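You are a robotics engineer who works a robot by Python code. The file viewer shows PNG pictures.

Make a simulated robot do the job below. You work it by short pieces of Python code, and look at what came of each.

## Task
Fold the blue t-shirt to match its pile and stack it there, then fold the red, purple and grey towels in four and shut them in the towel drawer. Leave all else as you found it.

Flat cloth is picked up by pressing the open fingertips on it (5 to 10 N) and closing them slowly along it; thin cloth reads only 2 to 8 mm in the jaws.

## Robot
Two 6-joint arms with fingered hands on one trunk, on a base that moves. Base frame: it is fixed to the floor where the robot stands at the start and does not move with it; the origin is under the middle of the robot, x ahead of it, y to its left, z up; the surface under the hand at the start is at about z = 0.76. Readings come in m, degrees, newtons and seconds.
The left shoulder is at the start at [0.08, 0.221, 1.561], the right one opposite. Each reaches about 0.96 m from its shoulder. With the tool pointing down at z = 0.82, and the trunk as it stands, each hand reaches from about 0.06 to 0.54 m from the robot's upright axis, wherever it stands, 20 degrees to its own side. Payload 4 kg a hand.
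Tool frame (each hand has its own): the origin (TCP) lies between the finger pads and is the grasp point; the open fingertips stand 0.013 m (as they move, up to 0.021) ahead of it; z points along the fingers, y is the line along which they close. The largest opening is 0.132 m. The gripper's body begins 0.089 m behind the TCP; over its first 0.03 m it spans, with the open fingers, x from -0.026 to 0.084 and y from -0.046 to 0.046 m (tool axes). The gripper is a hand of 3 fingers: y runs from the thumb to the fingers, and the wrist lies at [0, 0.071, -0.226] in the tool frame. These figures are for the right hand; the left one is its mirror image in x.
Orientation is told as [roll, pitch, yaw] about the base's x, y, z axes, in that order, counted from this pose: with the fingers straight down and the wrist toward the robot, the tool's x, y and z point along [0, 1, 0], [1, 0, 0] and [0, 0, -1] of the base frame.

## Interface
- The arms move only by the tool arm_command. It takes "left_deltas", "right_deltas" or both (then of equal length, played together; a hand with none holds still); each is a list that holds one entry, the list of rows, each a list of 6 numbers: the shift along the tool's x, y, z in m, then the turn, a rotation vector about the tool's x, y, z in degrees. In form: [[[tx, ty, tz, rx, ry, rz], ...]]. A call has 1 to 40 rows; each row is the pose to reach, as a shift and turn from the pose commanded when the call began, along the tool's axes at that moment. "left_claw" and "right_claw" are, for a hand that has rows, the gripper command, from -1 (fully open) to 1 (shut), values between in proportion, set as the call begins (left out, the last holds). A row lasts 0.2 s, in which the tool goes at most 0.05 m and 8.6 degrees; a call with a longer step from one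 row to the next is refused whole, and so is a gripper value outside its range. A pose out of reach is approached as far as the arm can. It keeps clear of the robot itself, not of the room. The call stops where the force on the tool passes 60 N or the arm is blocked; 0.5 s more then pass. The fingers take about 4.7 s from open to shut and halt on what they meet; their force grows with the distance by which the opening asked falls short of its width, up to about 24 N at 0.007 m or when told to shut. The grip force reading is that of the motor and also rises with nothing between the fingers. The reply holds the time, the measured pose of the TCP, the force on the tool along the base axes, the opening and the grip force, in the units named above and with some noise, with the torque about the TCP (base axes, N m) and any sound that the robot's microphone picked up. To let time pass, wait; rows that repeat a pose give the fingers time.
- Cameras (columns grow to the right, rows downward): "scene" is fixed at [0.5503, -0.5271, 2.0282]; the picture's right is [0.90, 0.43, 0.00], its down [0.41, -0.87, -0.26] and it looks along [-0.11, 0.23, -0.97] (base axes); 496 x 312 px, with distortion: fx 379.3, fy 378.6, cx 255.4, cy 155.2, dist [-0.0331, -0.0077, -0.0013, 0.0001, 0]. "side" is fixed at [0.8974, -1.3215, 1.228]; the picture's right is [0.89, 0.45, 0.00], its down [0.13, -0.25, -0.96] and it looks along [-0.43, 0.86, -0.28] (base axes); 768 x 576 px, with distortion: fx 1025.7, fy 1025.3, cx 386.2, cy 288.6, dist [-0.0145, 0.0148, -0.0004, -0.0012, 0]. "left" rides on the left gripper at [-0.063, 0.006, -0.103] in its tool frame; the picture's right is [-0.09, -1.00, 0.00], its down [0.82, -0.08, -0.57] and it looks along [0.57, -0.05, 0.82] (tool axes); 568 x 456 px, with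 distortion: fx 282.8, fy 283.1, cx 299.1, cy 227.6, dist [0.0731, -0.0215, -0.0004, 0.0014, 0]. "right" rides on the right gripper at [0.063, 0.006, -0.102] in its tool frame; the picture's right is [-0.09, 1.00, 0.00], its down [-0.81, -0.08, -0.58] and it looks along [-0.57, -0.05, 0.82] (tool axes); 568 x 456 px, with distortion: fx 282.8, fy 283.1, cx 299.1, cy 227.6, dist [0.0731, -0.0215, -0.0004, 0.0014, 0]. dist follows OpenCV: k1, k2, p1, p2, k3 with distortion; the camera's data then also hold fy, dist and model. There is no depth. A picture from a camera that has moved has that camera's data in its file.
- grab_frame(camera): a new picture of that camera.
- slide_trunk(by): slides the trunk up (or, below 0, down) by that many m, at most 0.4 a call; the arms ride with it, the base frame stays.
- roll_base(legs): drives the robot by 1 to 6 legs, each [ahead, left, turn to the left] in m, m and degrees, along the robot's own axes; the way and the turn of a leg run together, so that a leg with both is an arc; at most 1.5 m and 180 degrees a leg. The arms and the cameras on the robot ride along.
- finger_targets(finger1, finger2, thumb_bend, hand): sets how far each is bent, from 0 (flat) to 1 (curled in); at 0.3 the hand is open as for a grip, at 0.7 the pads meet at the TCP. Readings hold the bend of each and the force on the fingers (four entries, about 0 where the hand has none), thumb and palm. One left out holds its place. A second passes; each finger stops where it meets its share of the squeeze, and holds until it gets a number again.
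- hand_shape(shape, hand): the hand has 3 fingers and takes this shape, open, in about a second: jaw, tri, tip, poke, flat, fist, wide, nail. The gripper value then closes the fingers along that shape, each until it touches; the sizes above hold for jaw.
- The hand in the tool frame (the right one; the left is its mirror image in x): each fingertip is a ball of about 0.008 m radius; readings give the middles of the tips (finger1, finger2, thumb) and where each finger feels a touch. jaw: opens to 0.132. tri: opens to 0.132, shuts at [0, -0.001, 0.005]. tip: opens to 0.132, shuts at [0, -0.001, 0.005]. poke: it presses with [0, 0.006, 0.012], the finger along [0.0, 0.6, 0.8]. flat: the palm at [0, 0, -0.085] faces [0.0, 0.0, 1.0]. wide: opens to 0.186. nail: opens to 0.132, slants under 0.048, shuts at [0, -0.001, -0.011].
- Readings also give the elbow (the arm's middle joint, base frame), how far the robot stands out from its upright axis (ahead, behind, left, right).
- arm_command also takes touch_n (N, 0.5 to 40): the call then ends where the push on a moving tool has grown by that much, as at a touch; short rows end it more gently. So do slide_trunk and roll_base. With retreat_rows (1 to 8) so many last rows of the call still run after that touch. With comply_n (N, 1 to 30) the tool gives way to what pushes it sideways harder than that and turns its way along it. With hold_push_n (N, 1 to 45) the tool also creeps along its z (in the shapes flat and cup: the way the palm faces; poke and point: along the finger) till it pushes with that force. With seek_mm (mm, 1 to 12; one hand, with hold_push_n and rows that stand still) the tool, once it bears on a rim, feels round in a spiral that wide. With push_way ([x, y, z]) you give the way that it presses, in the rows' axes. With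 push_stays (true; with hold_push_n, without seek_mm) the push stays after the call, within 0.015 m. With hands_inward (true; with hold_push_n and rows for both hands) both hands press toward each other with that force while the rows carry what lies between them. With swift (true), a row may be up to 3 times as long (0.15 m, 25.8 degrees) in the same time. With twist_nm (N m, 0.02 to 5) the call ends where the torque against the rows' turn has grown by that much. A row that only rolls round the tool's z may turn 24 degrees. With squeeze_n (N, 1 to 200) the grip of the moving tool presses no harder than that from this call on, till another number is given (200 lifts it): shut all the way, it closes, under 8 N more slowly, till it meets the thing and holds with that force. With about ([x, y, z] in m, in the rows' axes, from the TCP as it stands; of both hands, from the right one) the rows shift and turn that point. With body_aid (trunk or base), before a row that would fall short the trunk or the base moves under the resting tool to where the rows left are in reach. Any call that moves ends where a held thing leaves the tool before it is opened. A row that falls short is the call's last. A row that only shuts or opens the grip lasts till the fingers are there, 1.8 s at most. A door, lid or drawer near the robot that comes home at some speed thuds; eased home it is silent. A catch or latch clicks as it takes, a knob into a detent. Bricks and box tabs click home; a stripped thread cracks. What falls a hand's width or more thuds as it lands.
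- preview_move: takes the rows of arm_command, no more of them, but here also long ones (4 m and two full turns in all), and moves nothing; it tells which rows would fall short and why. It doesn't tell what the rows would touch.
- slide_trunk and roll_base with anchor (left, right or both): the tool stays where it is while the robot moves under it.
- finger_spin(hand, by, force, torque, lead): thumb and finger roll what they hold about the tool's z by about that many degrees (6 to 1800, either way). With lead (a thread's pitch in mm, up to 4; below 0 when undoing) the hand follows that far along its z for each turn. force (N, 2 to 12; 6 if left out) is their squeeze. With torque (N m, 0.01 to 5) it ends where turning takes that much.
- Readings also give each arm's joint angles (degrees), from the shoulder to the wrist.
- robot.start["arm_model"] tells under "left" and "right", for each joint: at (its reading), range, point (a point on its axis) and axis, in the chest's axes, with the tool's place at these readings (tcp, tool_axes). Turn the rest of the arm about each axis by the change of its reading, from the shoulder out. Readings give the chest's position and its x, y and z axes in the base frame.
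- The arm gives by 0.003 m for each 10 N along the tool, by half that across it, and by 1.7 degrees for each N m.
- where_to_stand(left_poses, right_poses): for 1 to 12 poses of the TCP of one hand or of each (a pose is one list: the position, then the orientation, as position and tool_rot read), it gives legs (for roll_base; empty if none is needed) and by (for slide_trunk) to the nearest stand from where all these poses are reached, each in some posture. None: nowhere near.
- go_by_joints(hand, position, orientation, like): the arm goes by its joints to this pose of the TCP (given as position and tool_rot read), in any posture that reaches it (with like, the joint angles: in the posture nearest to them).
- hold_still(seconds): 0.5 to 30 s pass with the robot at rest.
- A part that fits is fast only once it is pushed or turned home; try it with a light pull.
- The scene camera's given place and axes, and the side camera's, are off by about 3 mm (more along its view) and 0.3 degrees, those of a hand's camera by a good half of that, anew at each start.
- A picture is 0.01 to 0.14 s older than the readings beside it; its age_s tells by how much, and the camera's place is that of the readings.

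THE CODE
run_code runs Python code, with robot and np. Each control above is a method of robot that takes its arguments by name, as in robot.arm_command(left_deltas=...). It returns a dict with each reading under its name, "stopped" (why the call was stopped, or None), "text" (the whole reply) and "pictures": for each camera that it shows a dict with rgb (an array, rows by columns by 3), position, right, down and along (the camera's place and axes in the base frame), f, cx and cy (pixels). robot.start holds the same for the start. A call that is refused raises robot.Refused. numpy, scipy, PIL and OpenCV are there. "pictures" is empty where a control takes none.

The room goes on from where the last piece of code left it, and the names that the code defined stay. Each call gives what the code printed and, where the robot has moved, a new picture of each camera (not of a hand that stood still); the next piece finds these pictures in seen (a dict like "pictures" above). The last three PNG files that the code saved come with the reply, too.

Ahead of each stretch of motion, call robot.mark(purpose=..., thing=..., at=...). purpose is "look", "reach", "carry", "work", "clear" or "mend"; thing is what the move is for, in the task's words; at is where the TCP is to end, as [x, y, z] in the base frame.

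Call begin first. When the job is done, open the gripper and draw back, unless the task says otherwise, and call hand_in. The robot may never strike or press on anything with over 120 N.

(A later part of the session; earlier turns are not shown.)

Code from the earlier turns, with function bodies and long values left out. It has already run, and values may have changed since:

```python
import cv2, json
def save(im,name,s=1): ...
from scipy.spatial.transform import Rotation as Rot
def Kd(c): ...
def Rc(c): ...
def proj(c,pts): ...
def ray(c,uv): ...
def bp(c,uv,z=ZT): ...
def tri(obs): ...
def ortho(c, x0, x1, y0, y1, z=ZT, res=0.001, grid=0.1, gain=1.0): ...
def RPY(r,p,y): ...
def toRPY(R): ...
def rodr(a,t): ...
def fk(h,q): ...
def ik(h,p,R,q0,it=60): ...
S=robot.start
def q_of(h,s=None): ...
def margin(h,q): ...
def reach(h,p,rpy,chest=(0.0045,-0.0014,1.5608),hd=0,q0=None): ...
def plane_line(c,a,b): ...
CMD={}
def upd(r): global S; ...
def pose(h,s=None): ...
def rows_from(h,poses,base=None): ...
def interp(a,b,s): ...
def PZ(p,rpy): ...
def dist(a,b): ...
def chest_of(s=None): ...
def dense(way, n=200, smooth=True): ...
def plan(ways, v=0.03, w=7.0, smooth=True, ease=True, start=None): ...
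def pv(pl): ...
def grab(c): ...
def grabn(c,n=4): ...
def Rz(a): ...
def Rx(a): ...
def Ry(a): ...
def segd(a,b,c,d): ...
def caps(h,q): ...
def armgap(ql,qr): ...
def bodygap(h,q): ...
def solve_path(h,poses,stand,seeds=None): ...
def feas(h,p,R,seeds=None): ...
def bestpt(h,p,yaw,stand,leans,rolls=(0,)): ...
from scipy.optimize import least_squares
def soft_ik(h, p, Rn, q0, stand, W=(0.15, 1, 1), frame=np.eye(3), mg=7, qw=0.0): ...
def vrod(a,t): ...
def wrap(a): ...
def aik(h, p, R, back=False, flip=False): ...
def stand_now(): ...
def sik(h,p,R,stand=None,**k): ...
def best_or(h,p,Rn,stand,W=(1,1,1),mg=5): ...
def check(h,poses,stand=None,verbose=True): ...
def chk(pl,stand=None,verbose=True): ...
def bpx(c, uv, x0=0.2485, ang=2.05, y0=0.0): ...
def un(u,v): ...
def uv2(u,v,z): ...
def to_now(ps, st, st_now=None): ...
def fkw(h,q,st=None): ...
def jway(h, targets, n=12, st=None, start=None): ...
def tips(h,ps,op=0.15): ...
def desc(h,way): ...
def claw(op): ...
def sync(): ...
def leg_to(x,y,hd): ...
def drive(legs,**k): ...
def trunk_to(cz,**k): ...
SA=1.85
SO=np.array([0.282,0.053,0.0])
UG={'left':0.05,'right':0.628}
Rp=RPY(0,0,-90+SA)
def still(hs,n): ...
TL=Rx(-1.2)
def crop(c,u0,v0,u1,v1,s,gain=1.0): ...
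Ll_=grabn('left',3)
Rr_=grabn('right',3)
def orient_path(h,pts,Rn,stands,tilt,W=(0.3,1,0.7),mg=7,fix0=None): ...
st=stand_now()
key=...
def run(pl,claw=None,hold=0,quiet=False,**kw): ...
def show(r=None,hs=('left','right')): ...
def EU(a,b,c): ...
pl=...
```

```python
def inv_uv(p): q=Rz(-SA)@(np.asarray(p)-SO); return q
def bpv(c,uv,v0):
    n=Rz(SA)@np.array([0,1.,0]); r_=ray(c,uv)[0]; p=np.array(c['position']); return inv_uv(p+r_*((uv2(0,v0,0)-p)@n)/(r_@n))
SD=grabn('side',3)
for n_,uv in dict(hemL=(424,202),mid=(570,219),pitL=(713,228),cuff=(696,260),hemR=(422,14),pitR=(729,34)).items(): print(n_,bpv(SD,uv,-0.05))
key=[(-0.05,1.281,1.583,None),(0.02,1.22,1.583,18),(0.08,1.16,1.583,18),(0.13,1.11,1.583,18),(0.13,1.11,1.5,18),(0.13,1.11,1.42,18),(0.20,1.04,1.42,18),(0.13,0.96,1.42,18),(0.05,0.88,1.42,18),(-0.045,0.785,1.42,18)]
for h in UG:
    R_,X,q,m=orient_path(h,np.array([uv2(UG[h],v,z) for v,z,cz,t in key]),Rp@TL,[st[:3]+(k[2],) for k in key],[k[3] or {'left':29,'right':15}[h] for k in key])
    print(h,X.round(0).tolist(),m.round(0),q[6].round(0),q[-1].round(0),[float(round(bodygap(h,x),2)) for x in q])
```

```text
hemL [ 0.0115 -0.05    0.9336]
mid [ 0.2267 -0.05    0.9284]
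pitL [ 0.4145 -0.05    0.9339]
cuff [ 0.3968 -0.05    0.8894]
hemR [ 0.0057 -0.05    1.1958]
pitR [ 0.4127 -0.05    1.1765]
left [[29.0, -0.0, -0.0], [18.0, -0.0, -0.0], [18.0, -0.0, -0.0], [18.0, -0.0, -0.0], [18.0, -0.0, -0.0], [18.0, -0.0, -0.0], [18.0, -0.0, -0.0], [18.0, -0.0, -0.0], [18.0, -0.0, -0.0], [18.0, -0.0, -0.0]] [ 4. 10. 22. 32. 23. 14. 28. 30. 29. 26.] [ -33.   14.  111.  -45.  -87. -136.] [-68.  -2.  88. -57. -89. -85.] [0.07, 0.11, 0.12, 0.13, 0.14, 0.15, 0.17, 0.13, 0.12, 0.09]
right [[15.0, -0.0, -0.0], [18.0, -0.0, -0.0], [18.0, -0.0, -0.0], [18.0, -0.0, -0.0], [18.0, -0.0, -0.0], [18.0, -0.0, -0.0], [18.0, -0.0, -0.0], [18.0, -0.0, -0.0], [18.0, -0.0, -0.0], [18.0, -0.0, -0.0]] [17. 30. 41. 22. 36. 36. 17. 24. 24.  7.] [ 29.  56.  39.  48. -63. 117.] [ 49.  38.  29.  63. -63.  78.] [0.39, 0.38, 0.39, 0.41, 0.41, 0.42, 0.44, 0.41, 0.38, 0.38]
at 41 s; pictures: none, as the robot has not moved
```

```python
def both(v,z,t=18,dl=0,dr=0):
    return {'left':(uv2(0.049,v+dl,z),EU(t,0,0)@Rp@TL),'right':(uv2(0.629,v+dr,z),EU(t,0,0)@Rp@TL)}
def ways(*ws): return {h:[w[h] for w in ws] for h in ws[0]}
w1=both(-0.022,1.245); w1['left']=(w1['left'][0],EU(25,-2,-5)@Rp@TL)
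robot.mark(purpose='work',thing='blue t-shirt',at=list(map(float,uv2(0.629,0.205,1.02))))
pl=plan(ways(w1,both(0.048,1.178),both(0.118,1.11)),v=0.018)
if chk(pl):
    r=run(pl)
    if not r['stopped']:
        keep=dict(CMD); r=trunk_to(1.42,anchor='both'); show(); CMD.update(keep) if max(dist(keep[h],pose(h))[0] for h in keep)<0.003 else None
```

```text
left margin 7.2 (row 0/15) jump 2.8 body 0.08 worst q [ -74.    7.  130.  -74. -108. -135.] end [ -44.    3.  109.  -51.  -85. -120.]
right margin 18.1 (row 0/15) jump 4.5 body 0.37 worst q [ 48.  38.  87.  51. -97. 128.] end [ 35.  43.  48.  52. -64. 109.]
  arm gap 0.048
t 44.5 stopped  base [0.146, -0.2723, 67.9] cz 1.5829
  left [0.3284, 0.1725, 1.1109] [0.9, 16.8, -88.1] F [1.2, -0.4, -0.6] T [0.06, 0.01, 0.02] open 0.0 gf 23.2 q [-44, 2, 110, -51, -85, -120]
  right [0.9073, 0.1916, 1.1101] [0.8, 16.6, -88.0] F [-1.3, 0.7, -0.9] T [-0.11, -0.04, -0.02] open 0.002 gf 23.7 q [35, 42, 50, 51, -65, 110]
t 47.5 stopped  base [0.146, -0.2723, 67.9] cz 1.4208
  left [0.3282, 0.1723, 1.1119] [0.9, 16.8, -88.1] F [1.6, 0.2, -0.9] T [0.0, 0.06, 0.04] open 0.0 gf 24.3 q [-44, 15, 125, -52, -102, -142]
  right [0.9069, 0.1916, 1.112] [0.8, 16.7, -88.1] F [-1.7, 1.1, -1.0] T [-0.15, -0.11, -0.06] open 0.002 gf 24.2 q [35, 47, 70, 46, -81, 129]
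at 48 s; pictures: scene, right, left, side
```

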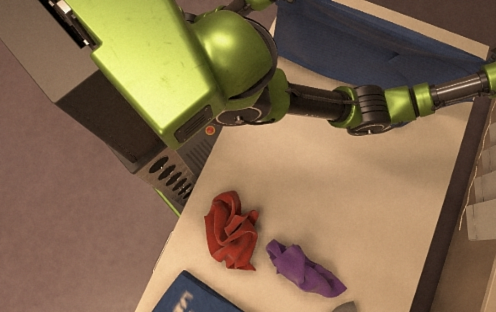

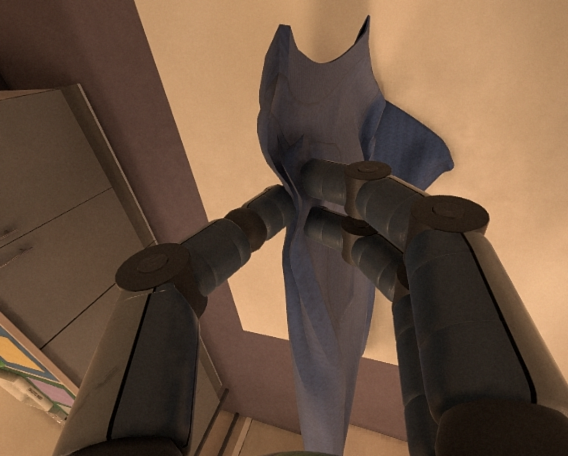

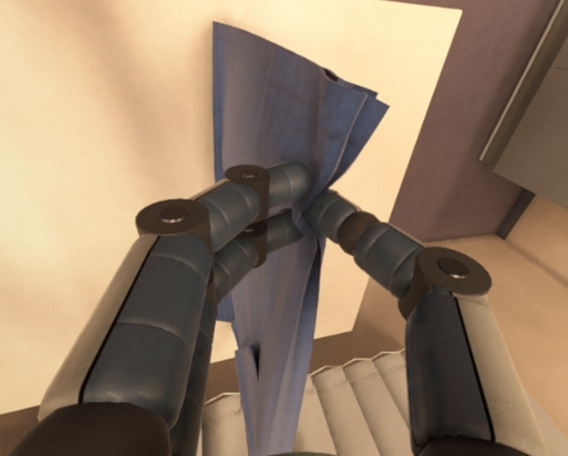

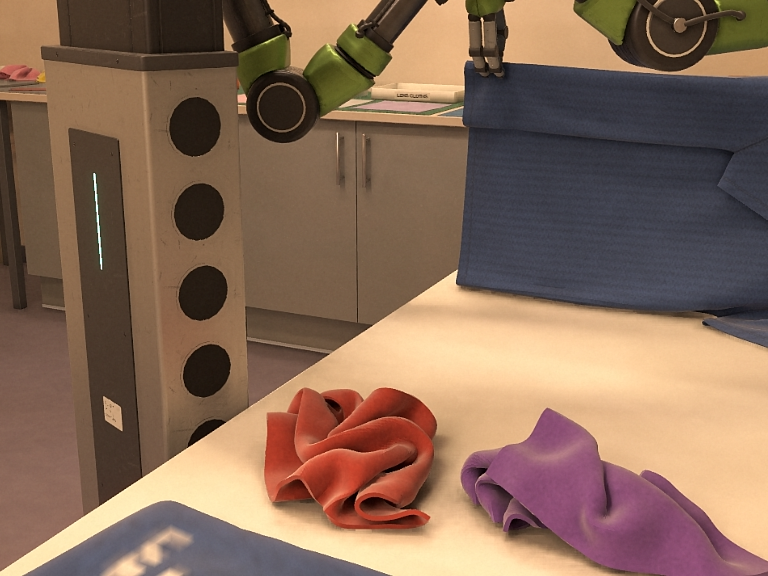

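```python
pl=plan(ways(both(0.145,1.093),both(0.21,1.022)),v=0.016)
if chk(pl):
    r=run(pl,hold=1)
    Ll_=grabn('left',2); Rr_=grabn('right',2); SD=grabn('side',2)
    a=ortho(Rr_,0.25,1.05,-0.1,0.45,z=0.763,res=0.001,grid=0.05,gain=1.4); b=ortho(Ll_,0.25,1.05,-0.1,0.45,z=0.763,res=0.001,grid=0.05);c=ortho(SD,0.25,1.05,-0.1,0.45,z=0.763,res=0.001,grid=0.05)
    save(np.hstack([a,b,c]),'a.png')
```

```text
left margin 13.9 (row 0/10) jump 2.1 body 0.15 worst q [ -43.   15.  123.  -51. -101. -141.] end [ -32.   13.  109.  -44.  -84. -135.]
right margin 10.5 (row 9/10) jump 5.5 body 0.42 worst q [ 28.  58.  33.  50. -59. 113.] end [ 28.  58.  33.  50. -59. 113.]
  arm gap 0.159
t 50.3 stopped  base [0.146, -0.2723, 67.9] cz 1.4208
  left [0.3254, 0.2641, 1.0236] [0.9, 16.8, -88.1] F [1.6, 0.7, -0.7] T [-0.09, 0.07, 0.04] open 0.0 gf 23.4 q [-33, 13, 110, -44, -85, -135]
  right [0.9046, 0.2832, 1.0225] [0.8, 16.6, -88.0] F [-1.2, 0.8, -0.6] T [-0.12, -0.05, -0.01] open 0.002 gf 23.6 q [28, 56, 36, 49, -60, 115]
at 51 s; pictures: scene, right, left, side, a.png
```

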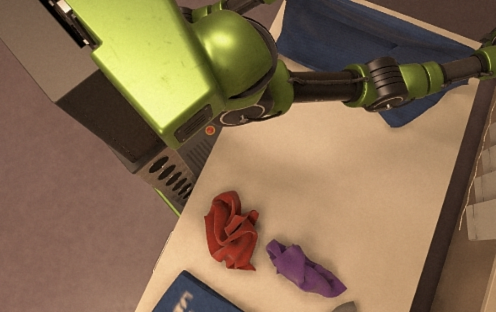

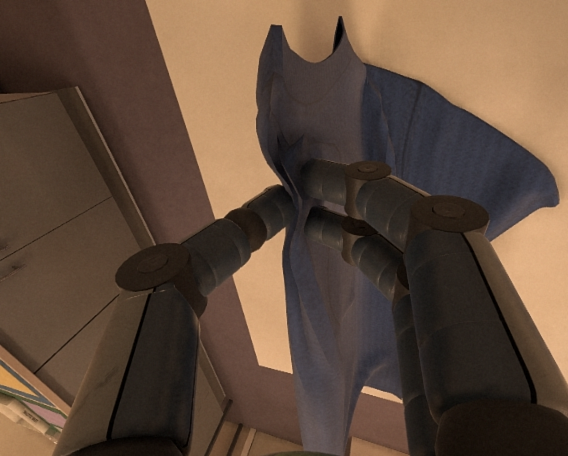

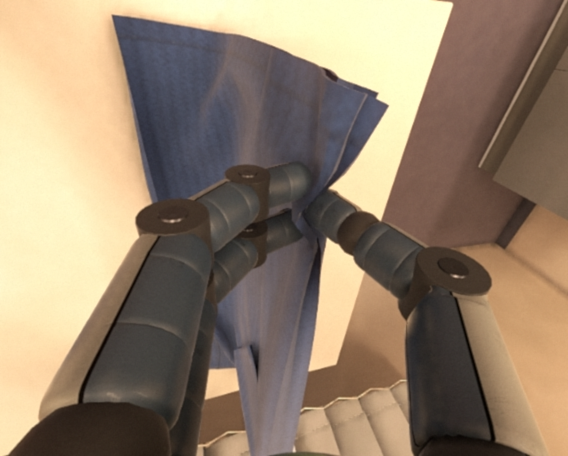

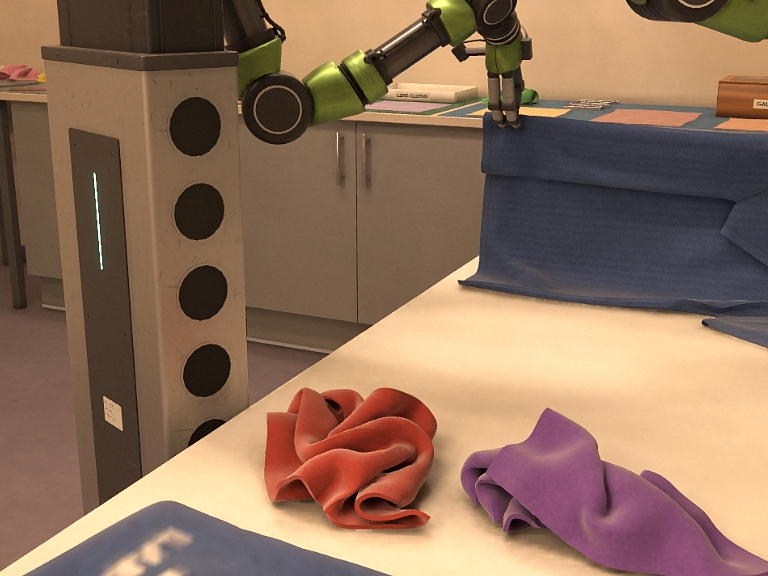

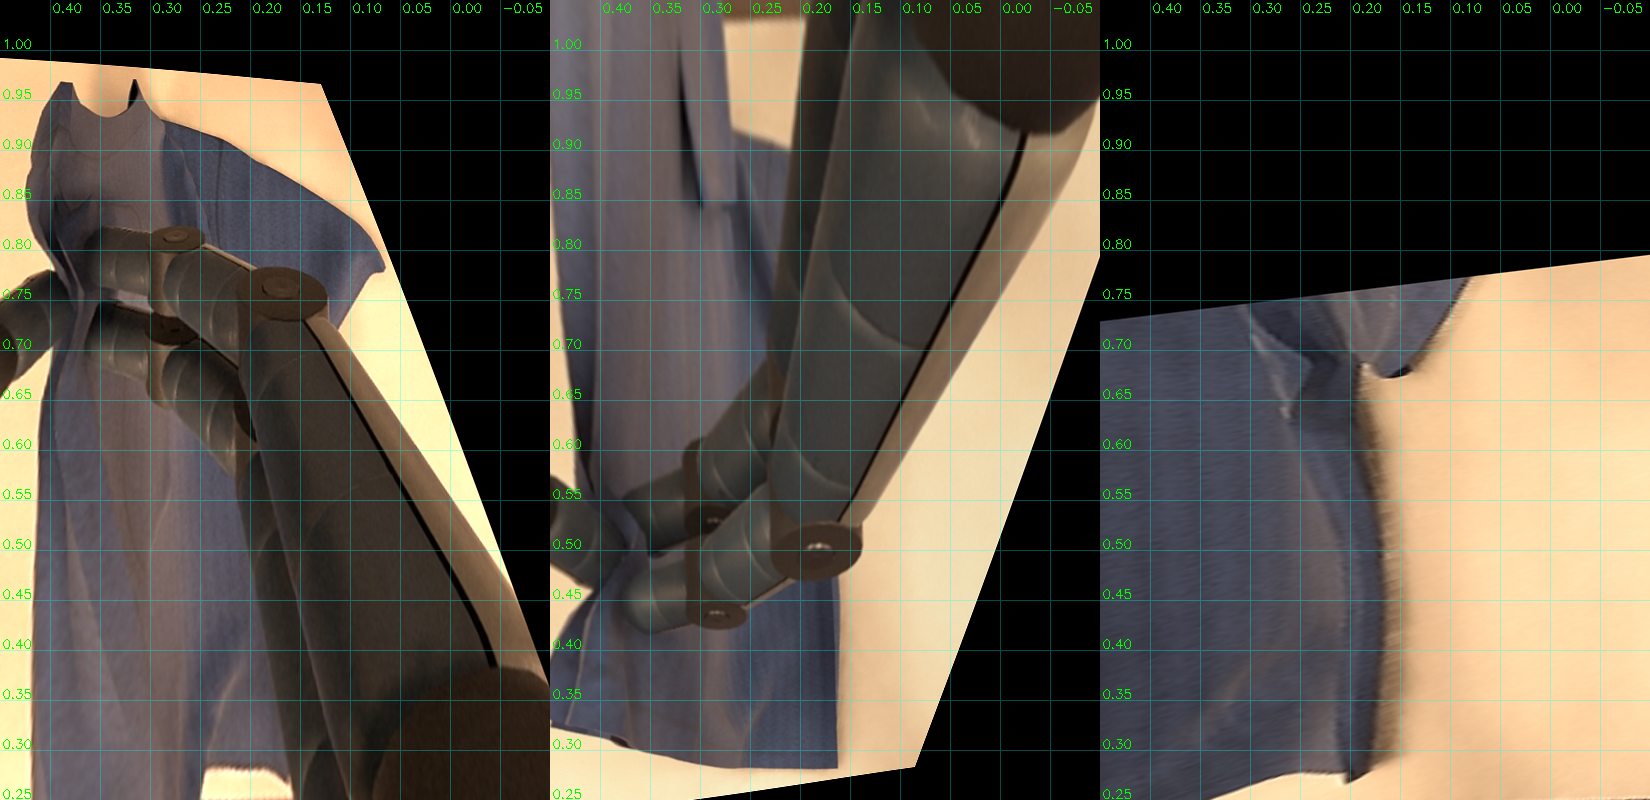

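```python
robot.mark(purpose='work',thing='blue t-shirt',at=list(map(float,uv2(0.629,-0.014,0.787))))
pl=plan(ways(both(0.203,0.997),both(0.10,0.892),both(0.022,0.814),both(-0.014,0.787)),v=0.016)
if chk(pl):
    r=run(pl,hold=1)
    Ll_=grabn('left',2); Rr_=grabn('right',2); SD=grabn('side',2); SC=grabn('scene',4)
    c=ortho(SD,0.25,1.05,-0.1,0.45,z=0.768,res=0.001,grid=0.05); a=ortho(SC,0.25,1.05,-0.1,0.45,z=0.768,res=0.001,grid=0.05,gain=1.3); b=ortho(Rr_,0.25,1.05,-0.1,0.45,z=0.768,res=0.001,grid=0.05,gain=1.4)
    save(np.hstack([a,b,c]),'a.png')
```

```text
left margin 29.6 (row 21/22) jump 2.5 body 0.10 worst q [-64.  -3.  89. -57. -85. -87.] end [-64.  -3.  89. -57. -85. -87.]
right margin -1.6 (row 21/22) jump 3.4 body 0.40 worst q [ 46.  42.  21.  65. -59.  75.] end [ 46.  42.  21.  65. -59.  75.]
  arm gap 0.210
at 51 s; pictures: none, as the robot has not moved
```

```python
e1=both(0.022,0.814,12); e2=both(-0.014,0.787,10)
e1['right']=(e1['right'][0],EU(12,-5,0)@Rp@TL); e2['right']=(e2['right'][0],EU(10,-7,0)@Rp@TL)
pl=plan(ways(both(0.203,0.997),both(0.10,0.892,16),e1,e2),v=0.016)
if chk(pl):
    r=run(pl,hold=1)
    Ll_=grabn('left',2); Rr_=grabn('right',2); SD=grabn('side',2); SC=grabn('scene',4)
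    c=ortho(SD,0.25,1.05,-0.1,0.45,z=0.768,res=0.001,grid=0.05); a=ortho(SC,0.25,1.05,-0.1,0.45,z=0.768,res=0.001,grid=0.05,gain=1.3)
    save(np.hstack([a,c]),'a.png')
```

```text
left margin 31.3 (row 21/22) jump 2.2 body 0.11 worst q [-59.  -3.  91. -49. -84. -93.] end [-59.  -3.  91. -49. -84. -93.]
right margin 7.6 (row 1/22) jump 2.4 body 0.36 worst q [ 29.  57.  30.  52. -57. 110.] end [ 42.  34.  40.  51. -57.  87.]
  arm gap 0.200
t 55.9 stopped  base [0.146, -0.2723, 67.9] cz 1.4208
  left [0.3331, 0.0406, 0.7883] [0.7, 9.0, -88.1] F [0.9, 0.8, 0.0] T [-0.1, -0.05, 0.0] open 0.0 gf 24.3 q [-60, -3, 92, -49, -84, -93]
  right [0.9124, 0.0592, 0.7883] [7.3, 8.5, -86.9] F [-1.3, 1.3, 0.0] T [-0.17, -0.02, -0.02] open 0.002 gf 23.4 q [42, 33, 41, 51, -58, 88]
at 56 s; pictures: scene, right, left, side, a.png
```

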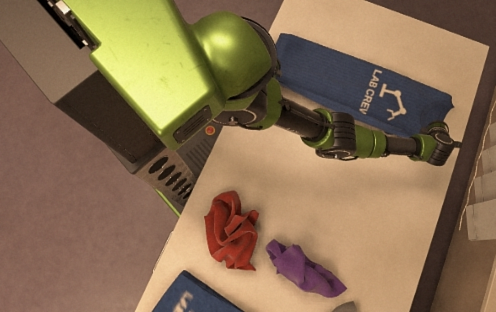

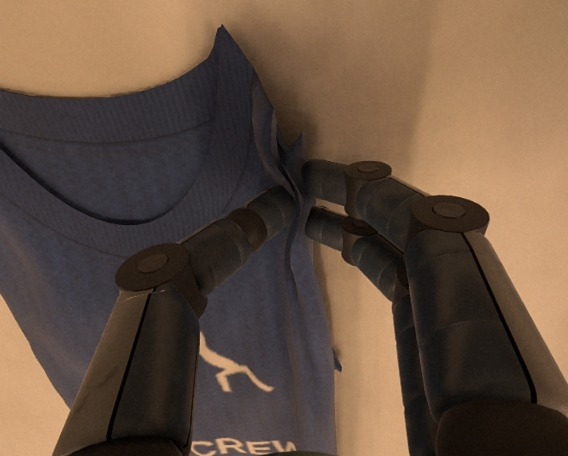

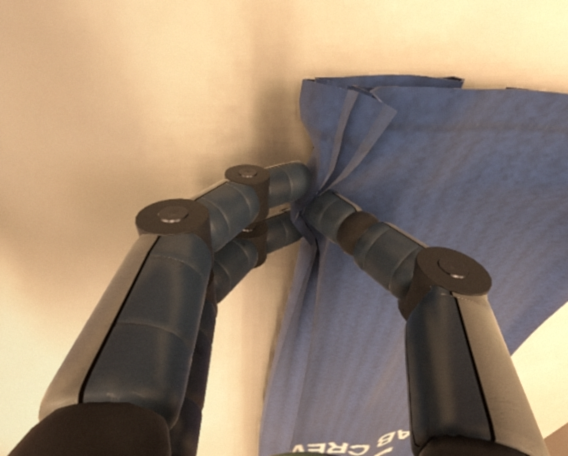

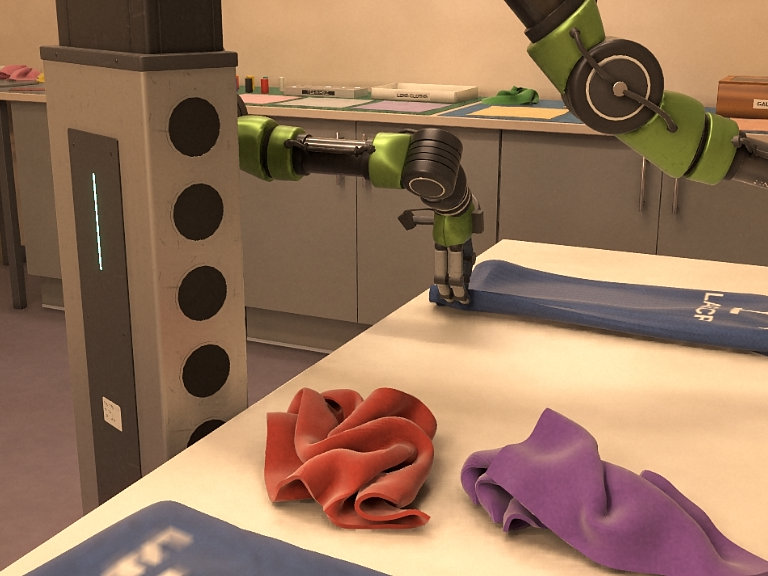

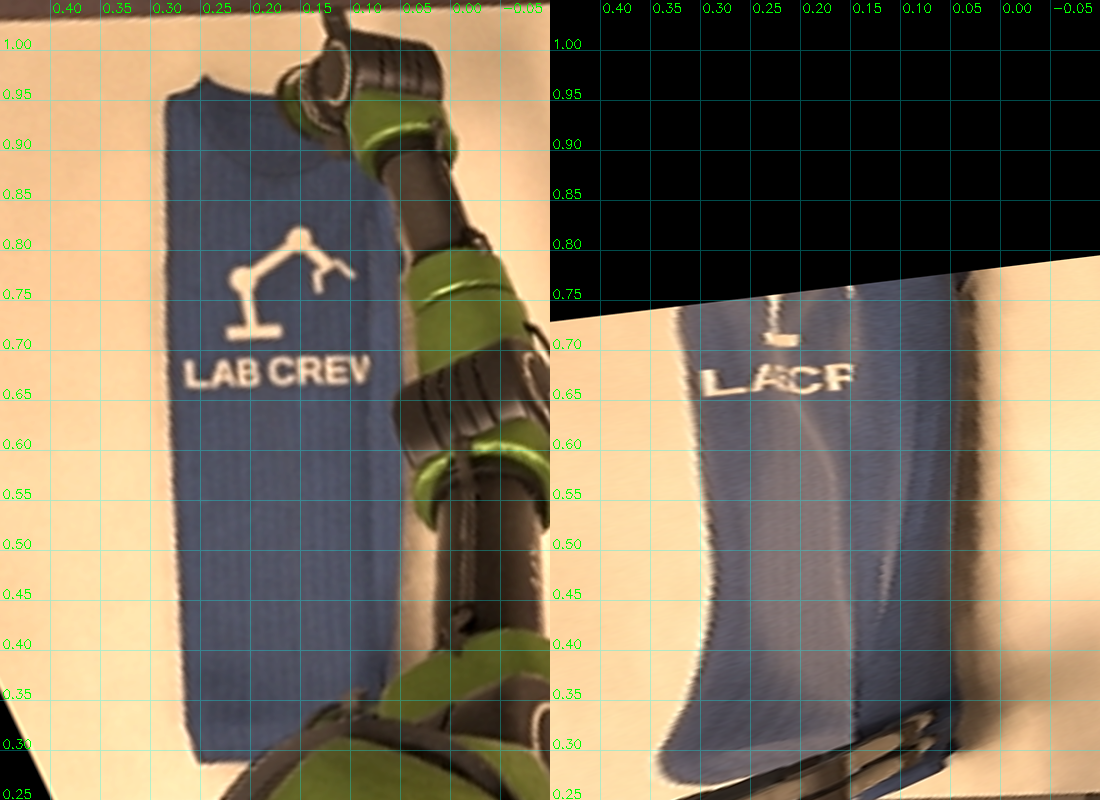

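```python
e2=both(-0.049,0.788,10,dr=0.003); e2['right']=(e2['right'][0],EU(10,-7,0)@Rp@TL)
pl=plan(ways(e2),v=0.01)
def look3(x0,x1,y0,y1,z=0.768,cams=('scene',),res=0.001,name='a.png',grid=0.05):
    global Ll_,Rr_,SD,SC
    ims=[]
    for c in cams:
        f=grabn(c,4 if c=='scene' else 2)
        if c=='scene': SC=f
        if c=='side': SD=f
        if c=='left': Ll_=f
        if c=='right': Rr_=f
        ims.append(ortho(f,x0,x1,y0,y1,z=z,res=res,grid=grid,gain={'scene':1.3,'right':1.4}.get(c,1)))
    save(np.hstack(ims),name)
if chk(pl):
    r=run(pl,hold=1); look3(0.25,1.05,-0.1,0.4)
```

```text
left margin 27.2 (row 4/5) jump 1.5 body 0.10 worst q [-64.  -3.  92. -49. -88. -90.] end [-64.  -3.  92. -49. -88. -90.]
right margin 18.0 (row 0/5) jump 1.8 body 0.35 worst q [ 43.  33.  40.  51. -57.  87.] end [ 45.  30.  45.  50. -61.  87.]
  arm gap 0.178
t 57.4 stopped  base [0.146, -0.2723, 67.9] cz 1.4208
  left [0.3339, 0.0054, 0.7896] [0.7, 9.1, -88.1] F [1.3, 1.1, 0.5] T [-0.17, 0.06, -0.02] open 0.0 gf 24.4 q [-65, -3, 92, -49, -88, -90]
  right [0.9129, 0.0269, 0.7897] [7.3, 8.5, -86.9] F [-1.2, 0.9, -0.8] T [-0.07, -0.02, -0.03] open 0.002 gf 23.9 q [46, 30, 48, 50, -62, 88]
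at 58 s; pictures: scene, right, left, side, a.png
```

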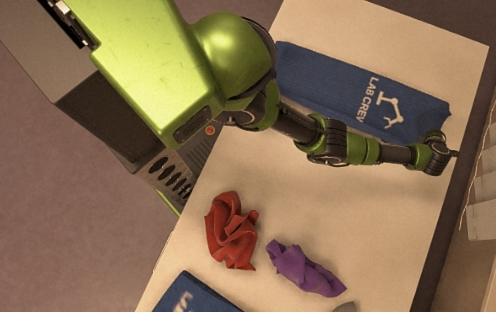

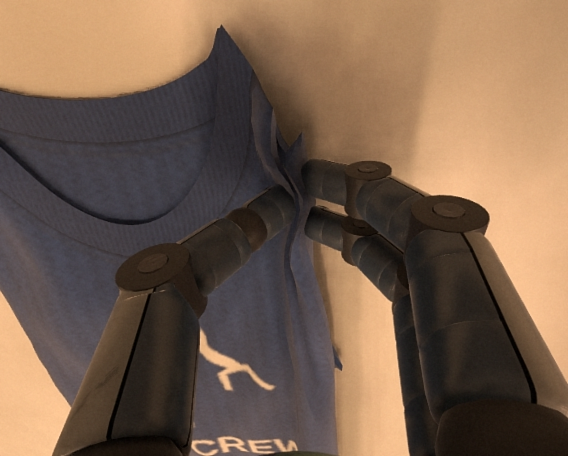

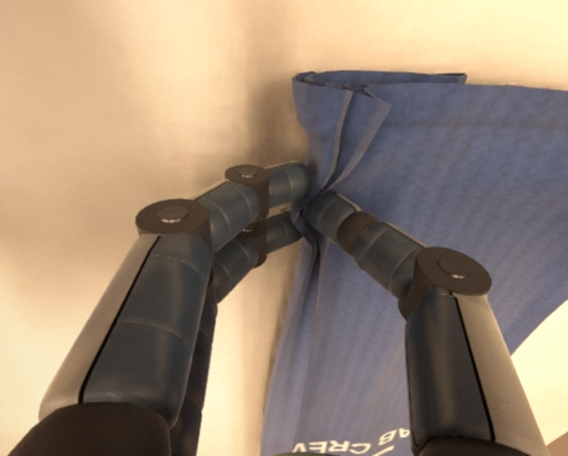

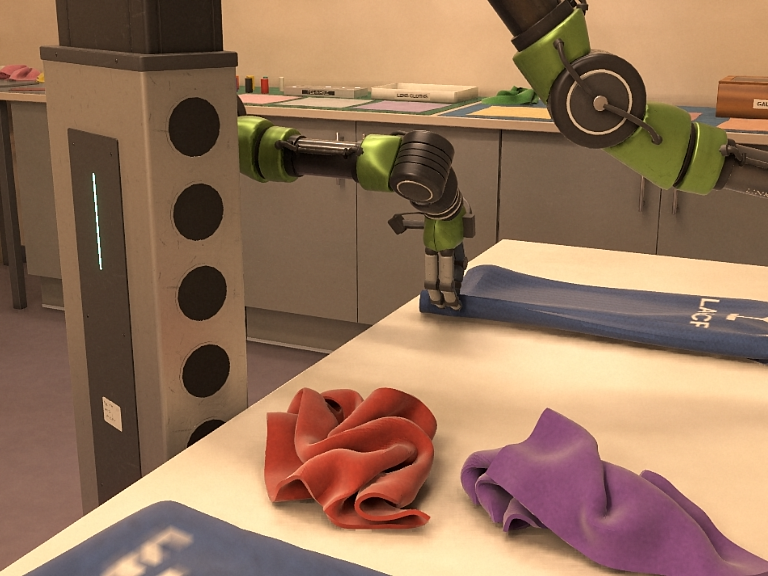

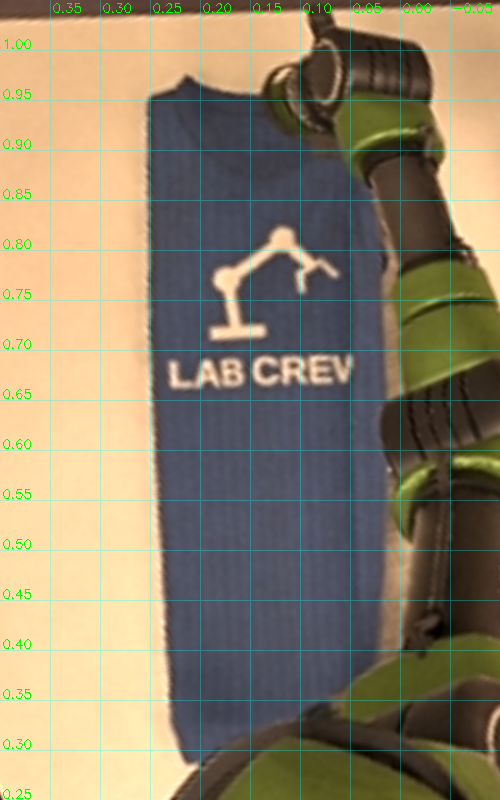

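```python
def both2(v,z,t,ly=0):
    w=both(v,z,t); w['right']=(w['right'][0],EU(t,ly,0)@Rp@TL); return w
robot.mark(purpose='mend',thing='blue t-shirt',at=list(map(float,uv2(0.629,-0.096,0.788))))
pl=plan(ways(both2(0.05,0.888,13,-4),both2(0.145,0.99,15),both2(0.16,1.042,15)),v=0.022)
pl2=plan(ways(both2(0.06,0.944,14),both2(-0.06,0.824,11,-4),both2(-0.096,0.788,10,-6)),v=0.016,start={h:pl[h][-1] for h in pl})
pl={h:pl[h]+pl2[h] for h in pl}
if chk(pl):
    r=run(pl,hold=1); look3(0.25,1.05,-0.1,0.4)
```

```text
left margin 21.6 (row 39/41) jump 3.1 body 0.08 worst q [-71.  -3.  92. -49. -93. -86.] end [-72.  -3.  91. -48. -93. -85.]
right margin 24.3 (row 0/41) jump 2.8 body 0.33 worst q [ 45.  31.  46.  50. -61.  89.] end [ 51.  27.  50.  50. -66.  86.]
  arm gap 0.153
t 67.2 stopped  base [0.146, -0.2723, 67.9] cz 1.4208
  left [0.3359, -0.0415, 0.7898] [0.6, 9.0, -88.1] F [1.0, 0.0, -0.3] T [0.08, 0.02, 0.02] open 0.0 gf 23.6 q [-72, -3, 92, -49, -94, -85]
  right [0.9146, -0.0233, 0.7892] [6.3, 8.5, -86.9] F [-0.4, 1.0, -0.4] T [-0.1, 0.1, 0.02] open 0.002 gf 24.2 q [51, 27, 52, 50, -67, 87]
at 67 s; pictures: scene, right, left, side, a.png
```

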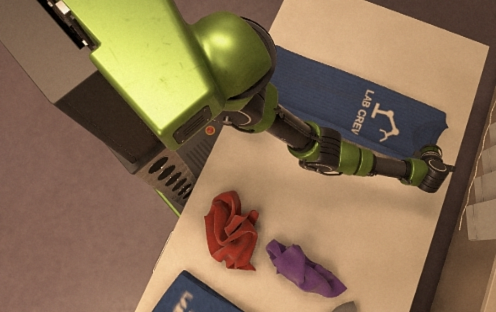

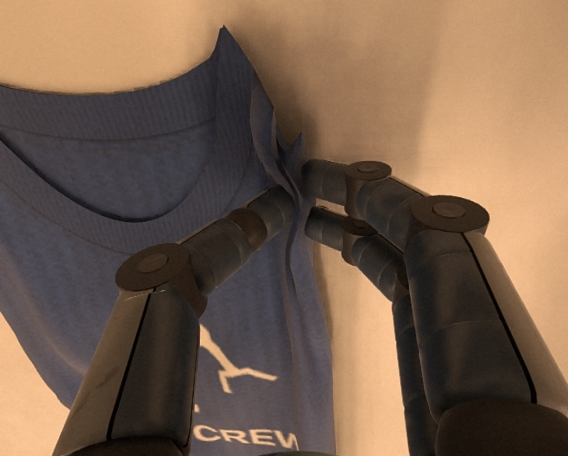

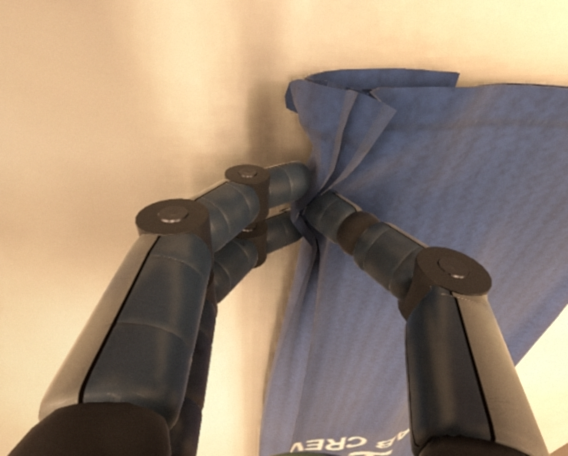

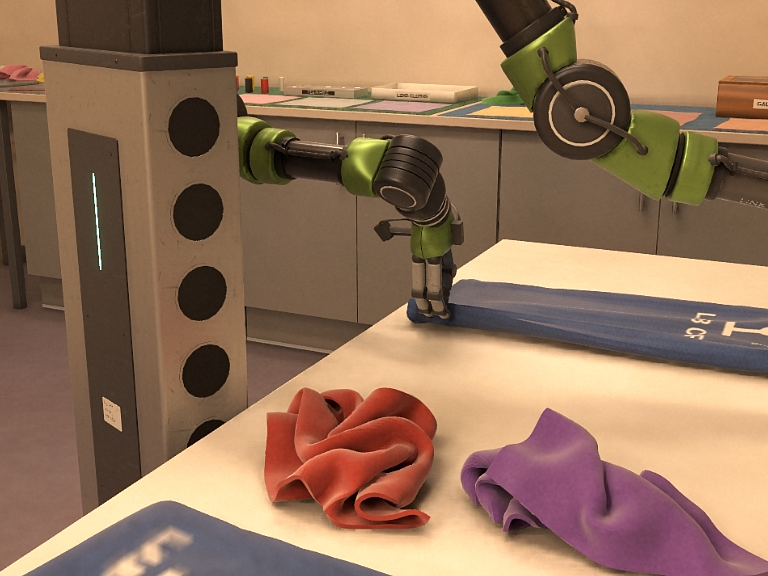

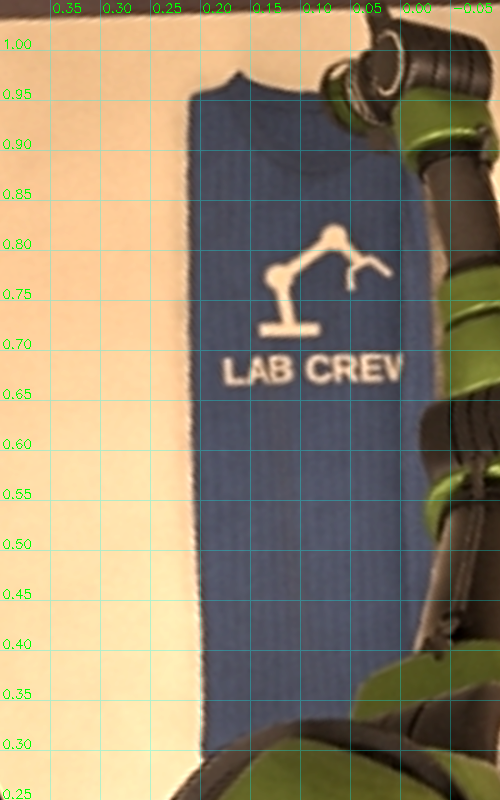

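```python
robot.mark(purpose='clear',thing='blue t-shirt',at=list(map(float,uv2(0.629,-0.13,0.86))))
a=[both2(v,0.787,10,-6) for v in (-0.097,-0.101,-0.107,-0.113,-0.119,-0.125,-0.130)]+[both2(v,z,t,l) for v,z,t,l in ((-0.134,0.795,9,-5),(-0.134,0.815,7,-4),(-0.13,0.84,5,-2),(-0.125,0.855,4,0))]
pl=ways(*a)
if chk(pl):
    r=run(pl,claw={'left':claw(0.04),'right':claw(0.04)},hold=1); look3(0.25,1.05,-0.15,0.3,cams=('scene','left','right'))
```

```text
left margin 12.0 (row 10/11) jump 4.9 body 0.07 worst q [ -73.   -3.  104.  -44. -103.  -93.] end [ -73.   -3.  104.  -44. -103.  -93.]
right margin 28.1 (row 0/11) jump 5.6 body 0.32 worst q [ 51.  28.  50.  50. -66.  86.] end [ 52.  28.  62.  42. -81. 101.]
  arm gap 0.126
t 70.2 stopped  base [0.146, -0.2723, 67.9] cz 1.4208
  left [0.3361, -0.0702, 0.8563] [0.2, 3.1, -88.2] F [0.1, 0.3, -0.4] T [-0.02, 0.01, -0.02] open 0.041 gf 0.0 q [-73, -3, 105, -44, -104, -93]
  right [0.9156, -0.0524, 0.8566] [0.3, 2.5, -87.9] F [0.6, 0.4, -0.2] T [-0.05, 0.08, 0.01] open 0.0417 gf 0.1 q [52, 28, 64, 41, -82, 101]
at 70 s; pictures: scene, right, left, side, a.png
```

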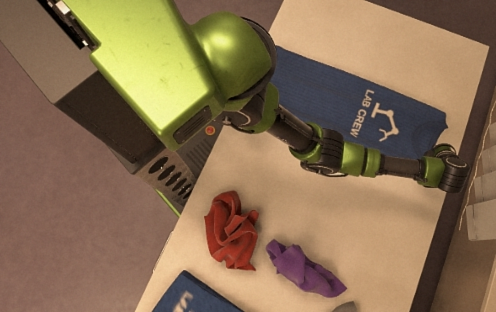

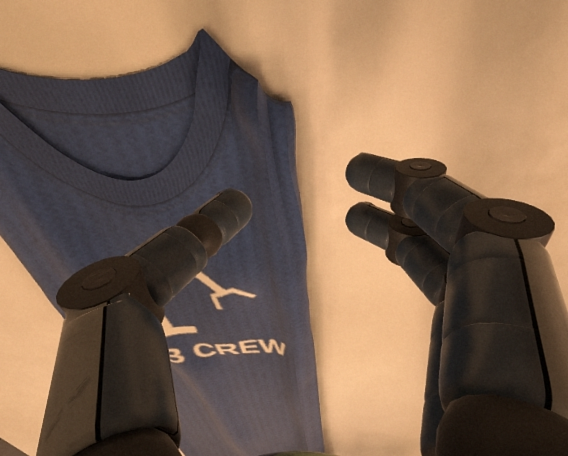

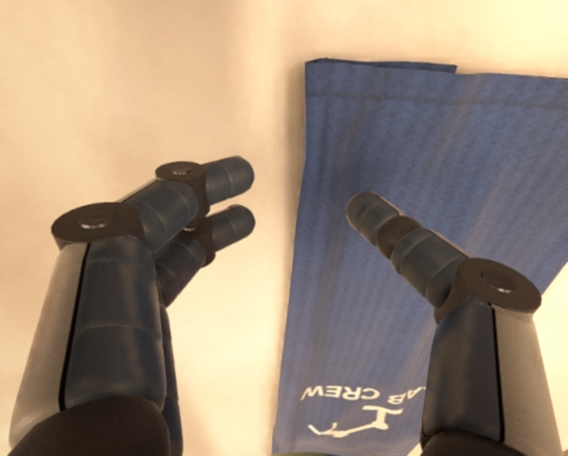

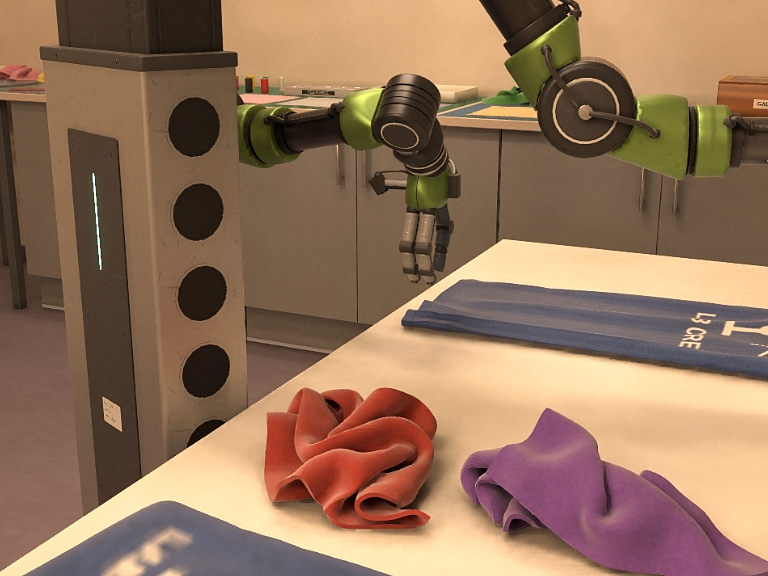

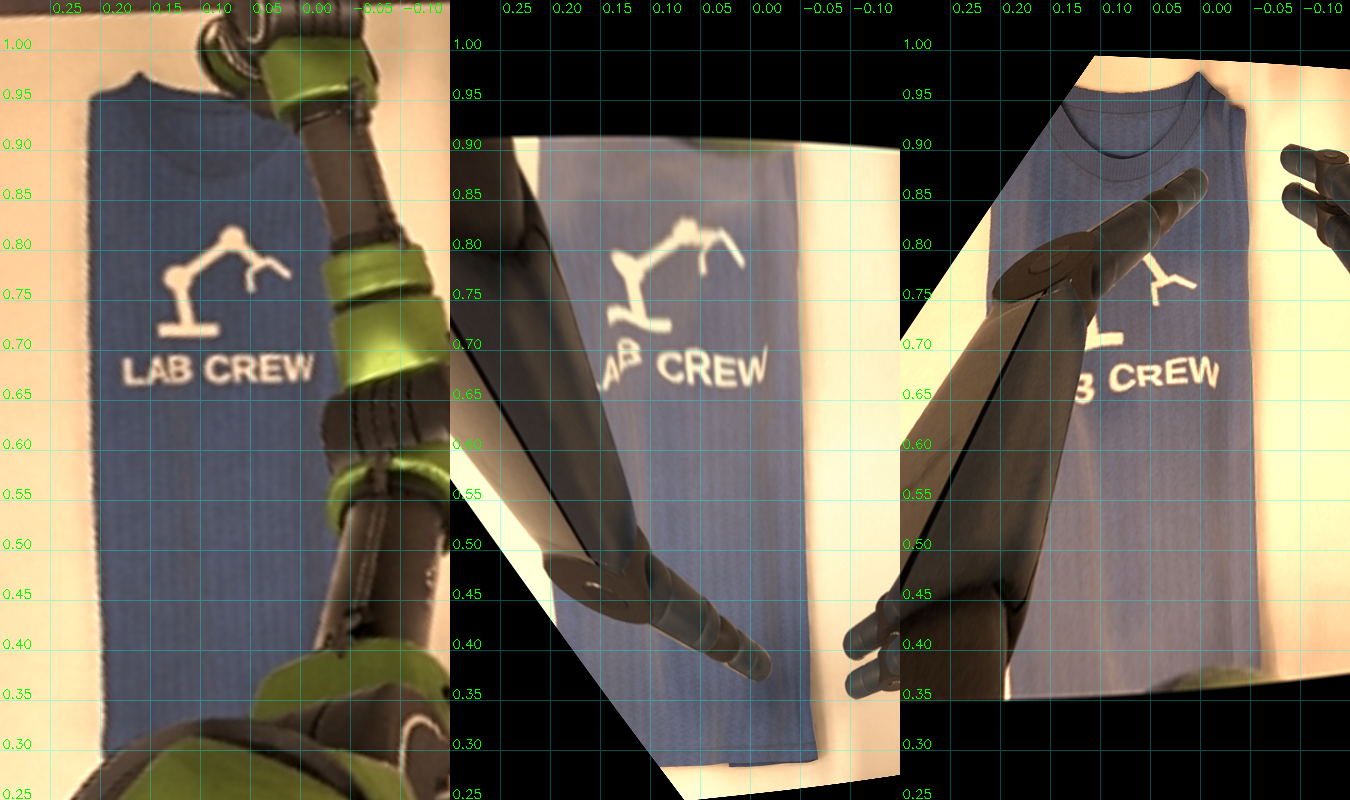

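```python
ST=(0.18,0.065,2,1.55)
G2={'left':np.array([0.618,0.177,0.778]),'right':np.array([0.624,-0.026,0.778])}
R2=RPY(0,0,1.8)
for cz in (1.50,1.53,1.56):
  for bx in (0.16,0.19):
    print(cz,bx,[ (h,[float(sik(h,G2[h]+[0,0,dz],Ry(-l)@R2@TL,(bx,0.075,2,cz))[1][0].round(0)) for dz,l in ((0,0),(0.03,0),(0.08,10))]) for h in G2])
for h in G2:
    for z,x,l in ((0.85,0.62,10),(0.95,0.62,25),(1.05,0.62,42),(1.15,0.62,55),(1.2,0.62,62),(1.2,0.72,60),(1.2,0.82,55)):
        q,m=sik(h,[x,G2[h][1],z],Ry(-l)@R2,(0.19,0.075,2,1.56)); print(h,z,x,l,m.round(0),q.round(0))
```

```text
1.5 0.16 [('left', [8.0, 2.0, -2.0]), ('right', [7.0, 0.0, -3.0])]
1.5 0.19 [('left', [6.0, -0.0, -2.0]), ('right', [5.0, -1.0, -3.0])]
1.53 0.16 [('left', [13.0, 8.0, 4.0]), ('right', [15.0, 7.0, 3.0])]
1.53 0.19 [('left', [13.0, 6.0, 3.0]), ('right', [11.0, 5.0, 2.0])]
1.56 0.16 [('left', [-12.0, 13.0, 9.0]), ('right', [-10.0, 15.0, 8.0])]
1.56 0.19 [('left', [10.0, 13.0, 8.0]), ('right', [15.0, 11.0, 7.0])]
left 0.85 0.62 10 [9.] [[ -19.    7.   71.   10. -106.   19.]]
left 0.95 0.62 25 [5.] [[ -22.   -5.  101.    7. -110.   23.]]
left 1.05 0.62 42 [8.] [[ -27.  -13.  122.    0. -107.   26.]]
left 1.15 0.62 55 [7.] [[ -31.  -15.  137.   -6. -108.   27.]]
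left 1.2 0.62 62 [4.] [[ -34.  -16.  143.  -11. -108.   28.]]
left 1.2 0.72 60 [5.] [[ -24.   -0.  130.   -7. -110.   20.]]
left 1.2 0.82 55 [2.] [[ -18.   16.  111.   -3. -113.   16.]]
right 0.85 0.62 10 [8.] [[ -15.    4.   74.    8. -107.   16.]]
right 0.95 0.62 25 [4.] [[ -18.   -7.  103.    4. -111.   20.]]
right 1.05 0.62 42 [7.] [[ -23.  -15.  124.   -2. -108.   23.]]
right 1.15 0.62 55 [6.] [[ -28.  -18.  139.   -9. -109.   25.]]
right 1.2 0.62 62 [2.] [[ -31.  -18.  145.  -13. -108.   26.]]
right 1.2 0.72 60 [4.] [[ -20.   -2.  132.   -9. -111.   17.]]
right 1.2 0.82 55 [1.] [[ -14.   14.  114.   -6. -114.   12.]]
at 70 s; pictures: none, as the robot has not moved
```

```python
ST=(0.19,0.075,2,1.55)
robot.mark(purpose='reach',thing='blue t-shirt',at=[0.624,-0.026,0.84])
r=trunk_to(1.55)
r=drive([leg_to(*ST[:3])]); show()
if not r['stopped']:
    hv={h:(G2[h]+[0,0,0.06],Ry(-8)@R2@TL) for h in G2}
    wl=jway('left',[hv['left']],14); wr=jway('right',[hv['right']],14)
    print([float(tips('left',w,0.07)[:,2].min().round(3)) for w in wl]); print([float(tips('right',w,0.07)[:,2].min().round(3)) for w in wr])
    pl=plan({'left':wl,'right':wr},v=0.04,w=8.2)
    if chk(pl) and min(w[0][2] for w in wl+wr)>0.825:
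        r=run(pl,claw={'left':claw(0.06),'right':claw(0.06)})
        look3(0.25,1.05,-0.15,0.3,z=0.77,cams=('scene','left','right'))
```

```text
t 75.7 stopped  base [0.1934, 0.0749, 2.5] cz 1.5493
  left [0.4574, -0.0141, 0.9854] [0.3, 2.7, -153.6] F [0.7, 1.2, -0.4] T [-0.18, 0.09, -0.02] open 0.041 gf 0.0 q [-73, -3, 105, -44, -104, -93]
  right [0.7151, -0.5342, 0.986] [0.3, 2.6, -153.4] F [0.6, 0.0, 0.2] T [-0.01, 0.1, 0.01] open 0.0413 gf 0.0 q [52, 28, 64, 42, -82, 101]
[0.957, 0.942, 0.927, 0.914, 0.902, 0.89, 0.879, 0.868, 0.859, 0.849, 0.841, 0.833, 0.826, 0.82]
[0.957, 0.941, 0.927, 0.913, 0.9, 0.888, 0.876, 0.866, 0.856, 0.847, 0.839, 0.831, 0.825, 0.82]
left margin 8.0 (row 20/21) jump 5.8 body 0.08 worst q [ -19.    6.   71.   10. -107.   19.] end [ -19.    6.   71.   10. -107.   19.]
right margin 7.3 (row 20/21) jump 4.4 body 0.16 worst q [ -16.    5.   73.    9. -108.   17.] end [ -16.    5.   73.    9. -108.   17.]
  arm gap 0.018
t 81.4 stopped  base [0.1935, 0.075, 2.5] cz 1.5493
  left [0.6188, 0.1774, 0.8375] [-0.4, -9.0, 2.0] F [0.2, -0.2, 0.3] T [0.02, 0.0, -0.01] open 0.0597 gf 0.1 q [-19, 6, 72, 10, -107, 19]
  right [0.6243, -0.0255, 0.8368] [-0.4, -9.0, 2.0] F [0.2, -0.1, -0.6] T [0.01, 0.03, 0.01] open 0.0601 gf 0.0 q [-16, 4, 74, 8, -108, 17]
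at 81 s; pictures: scene, right, left, side, a.png
```

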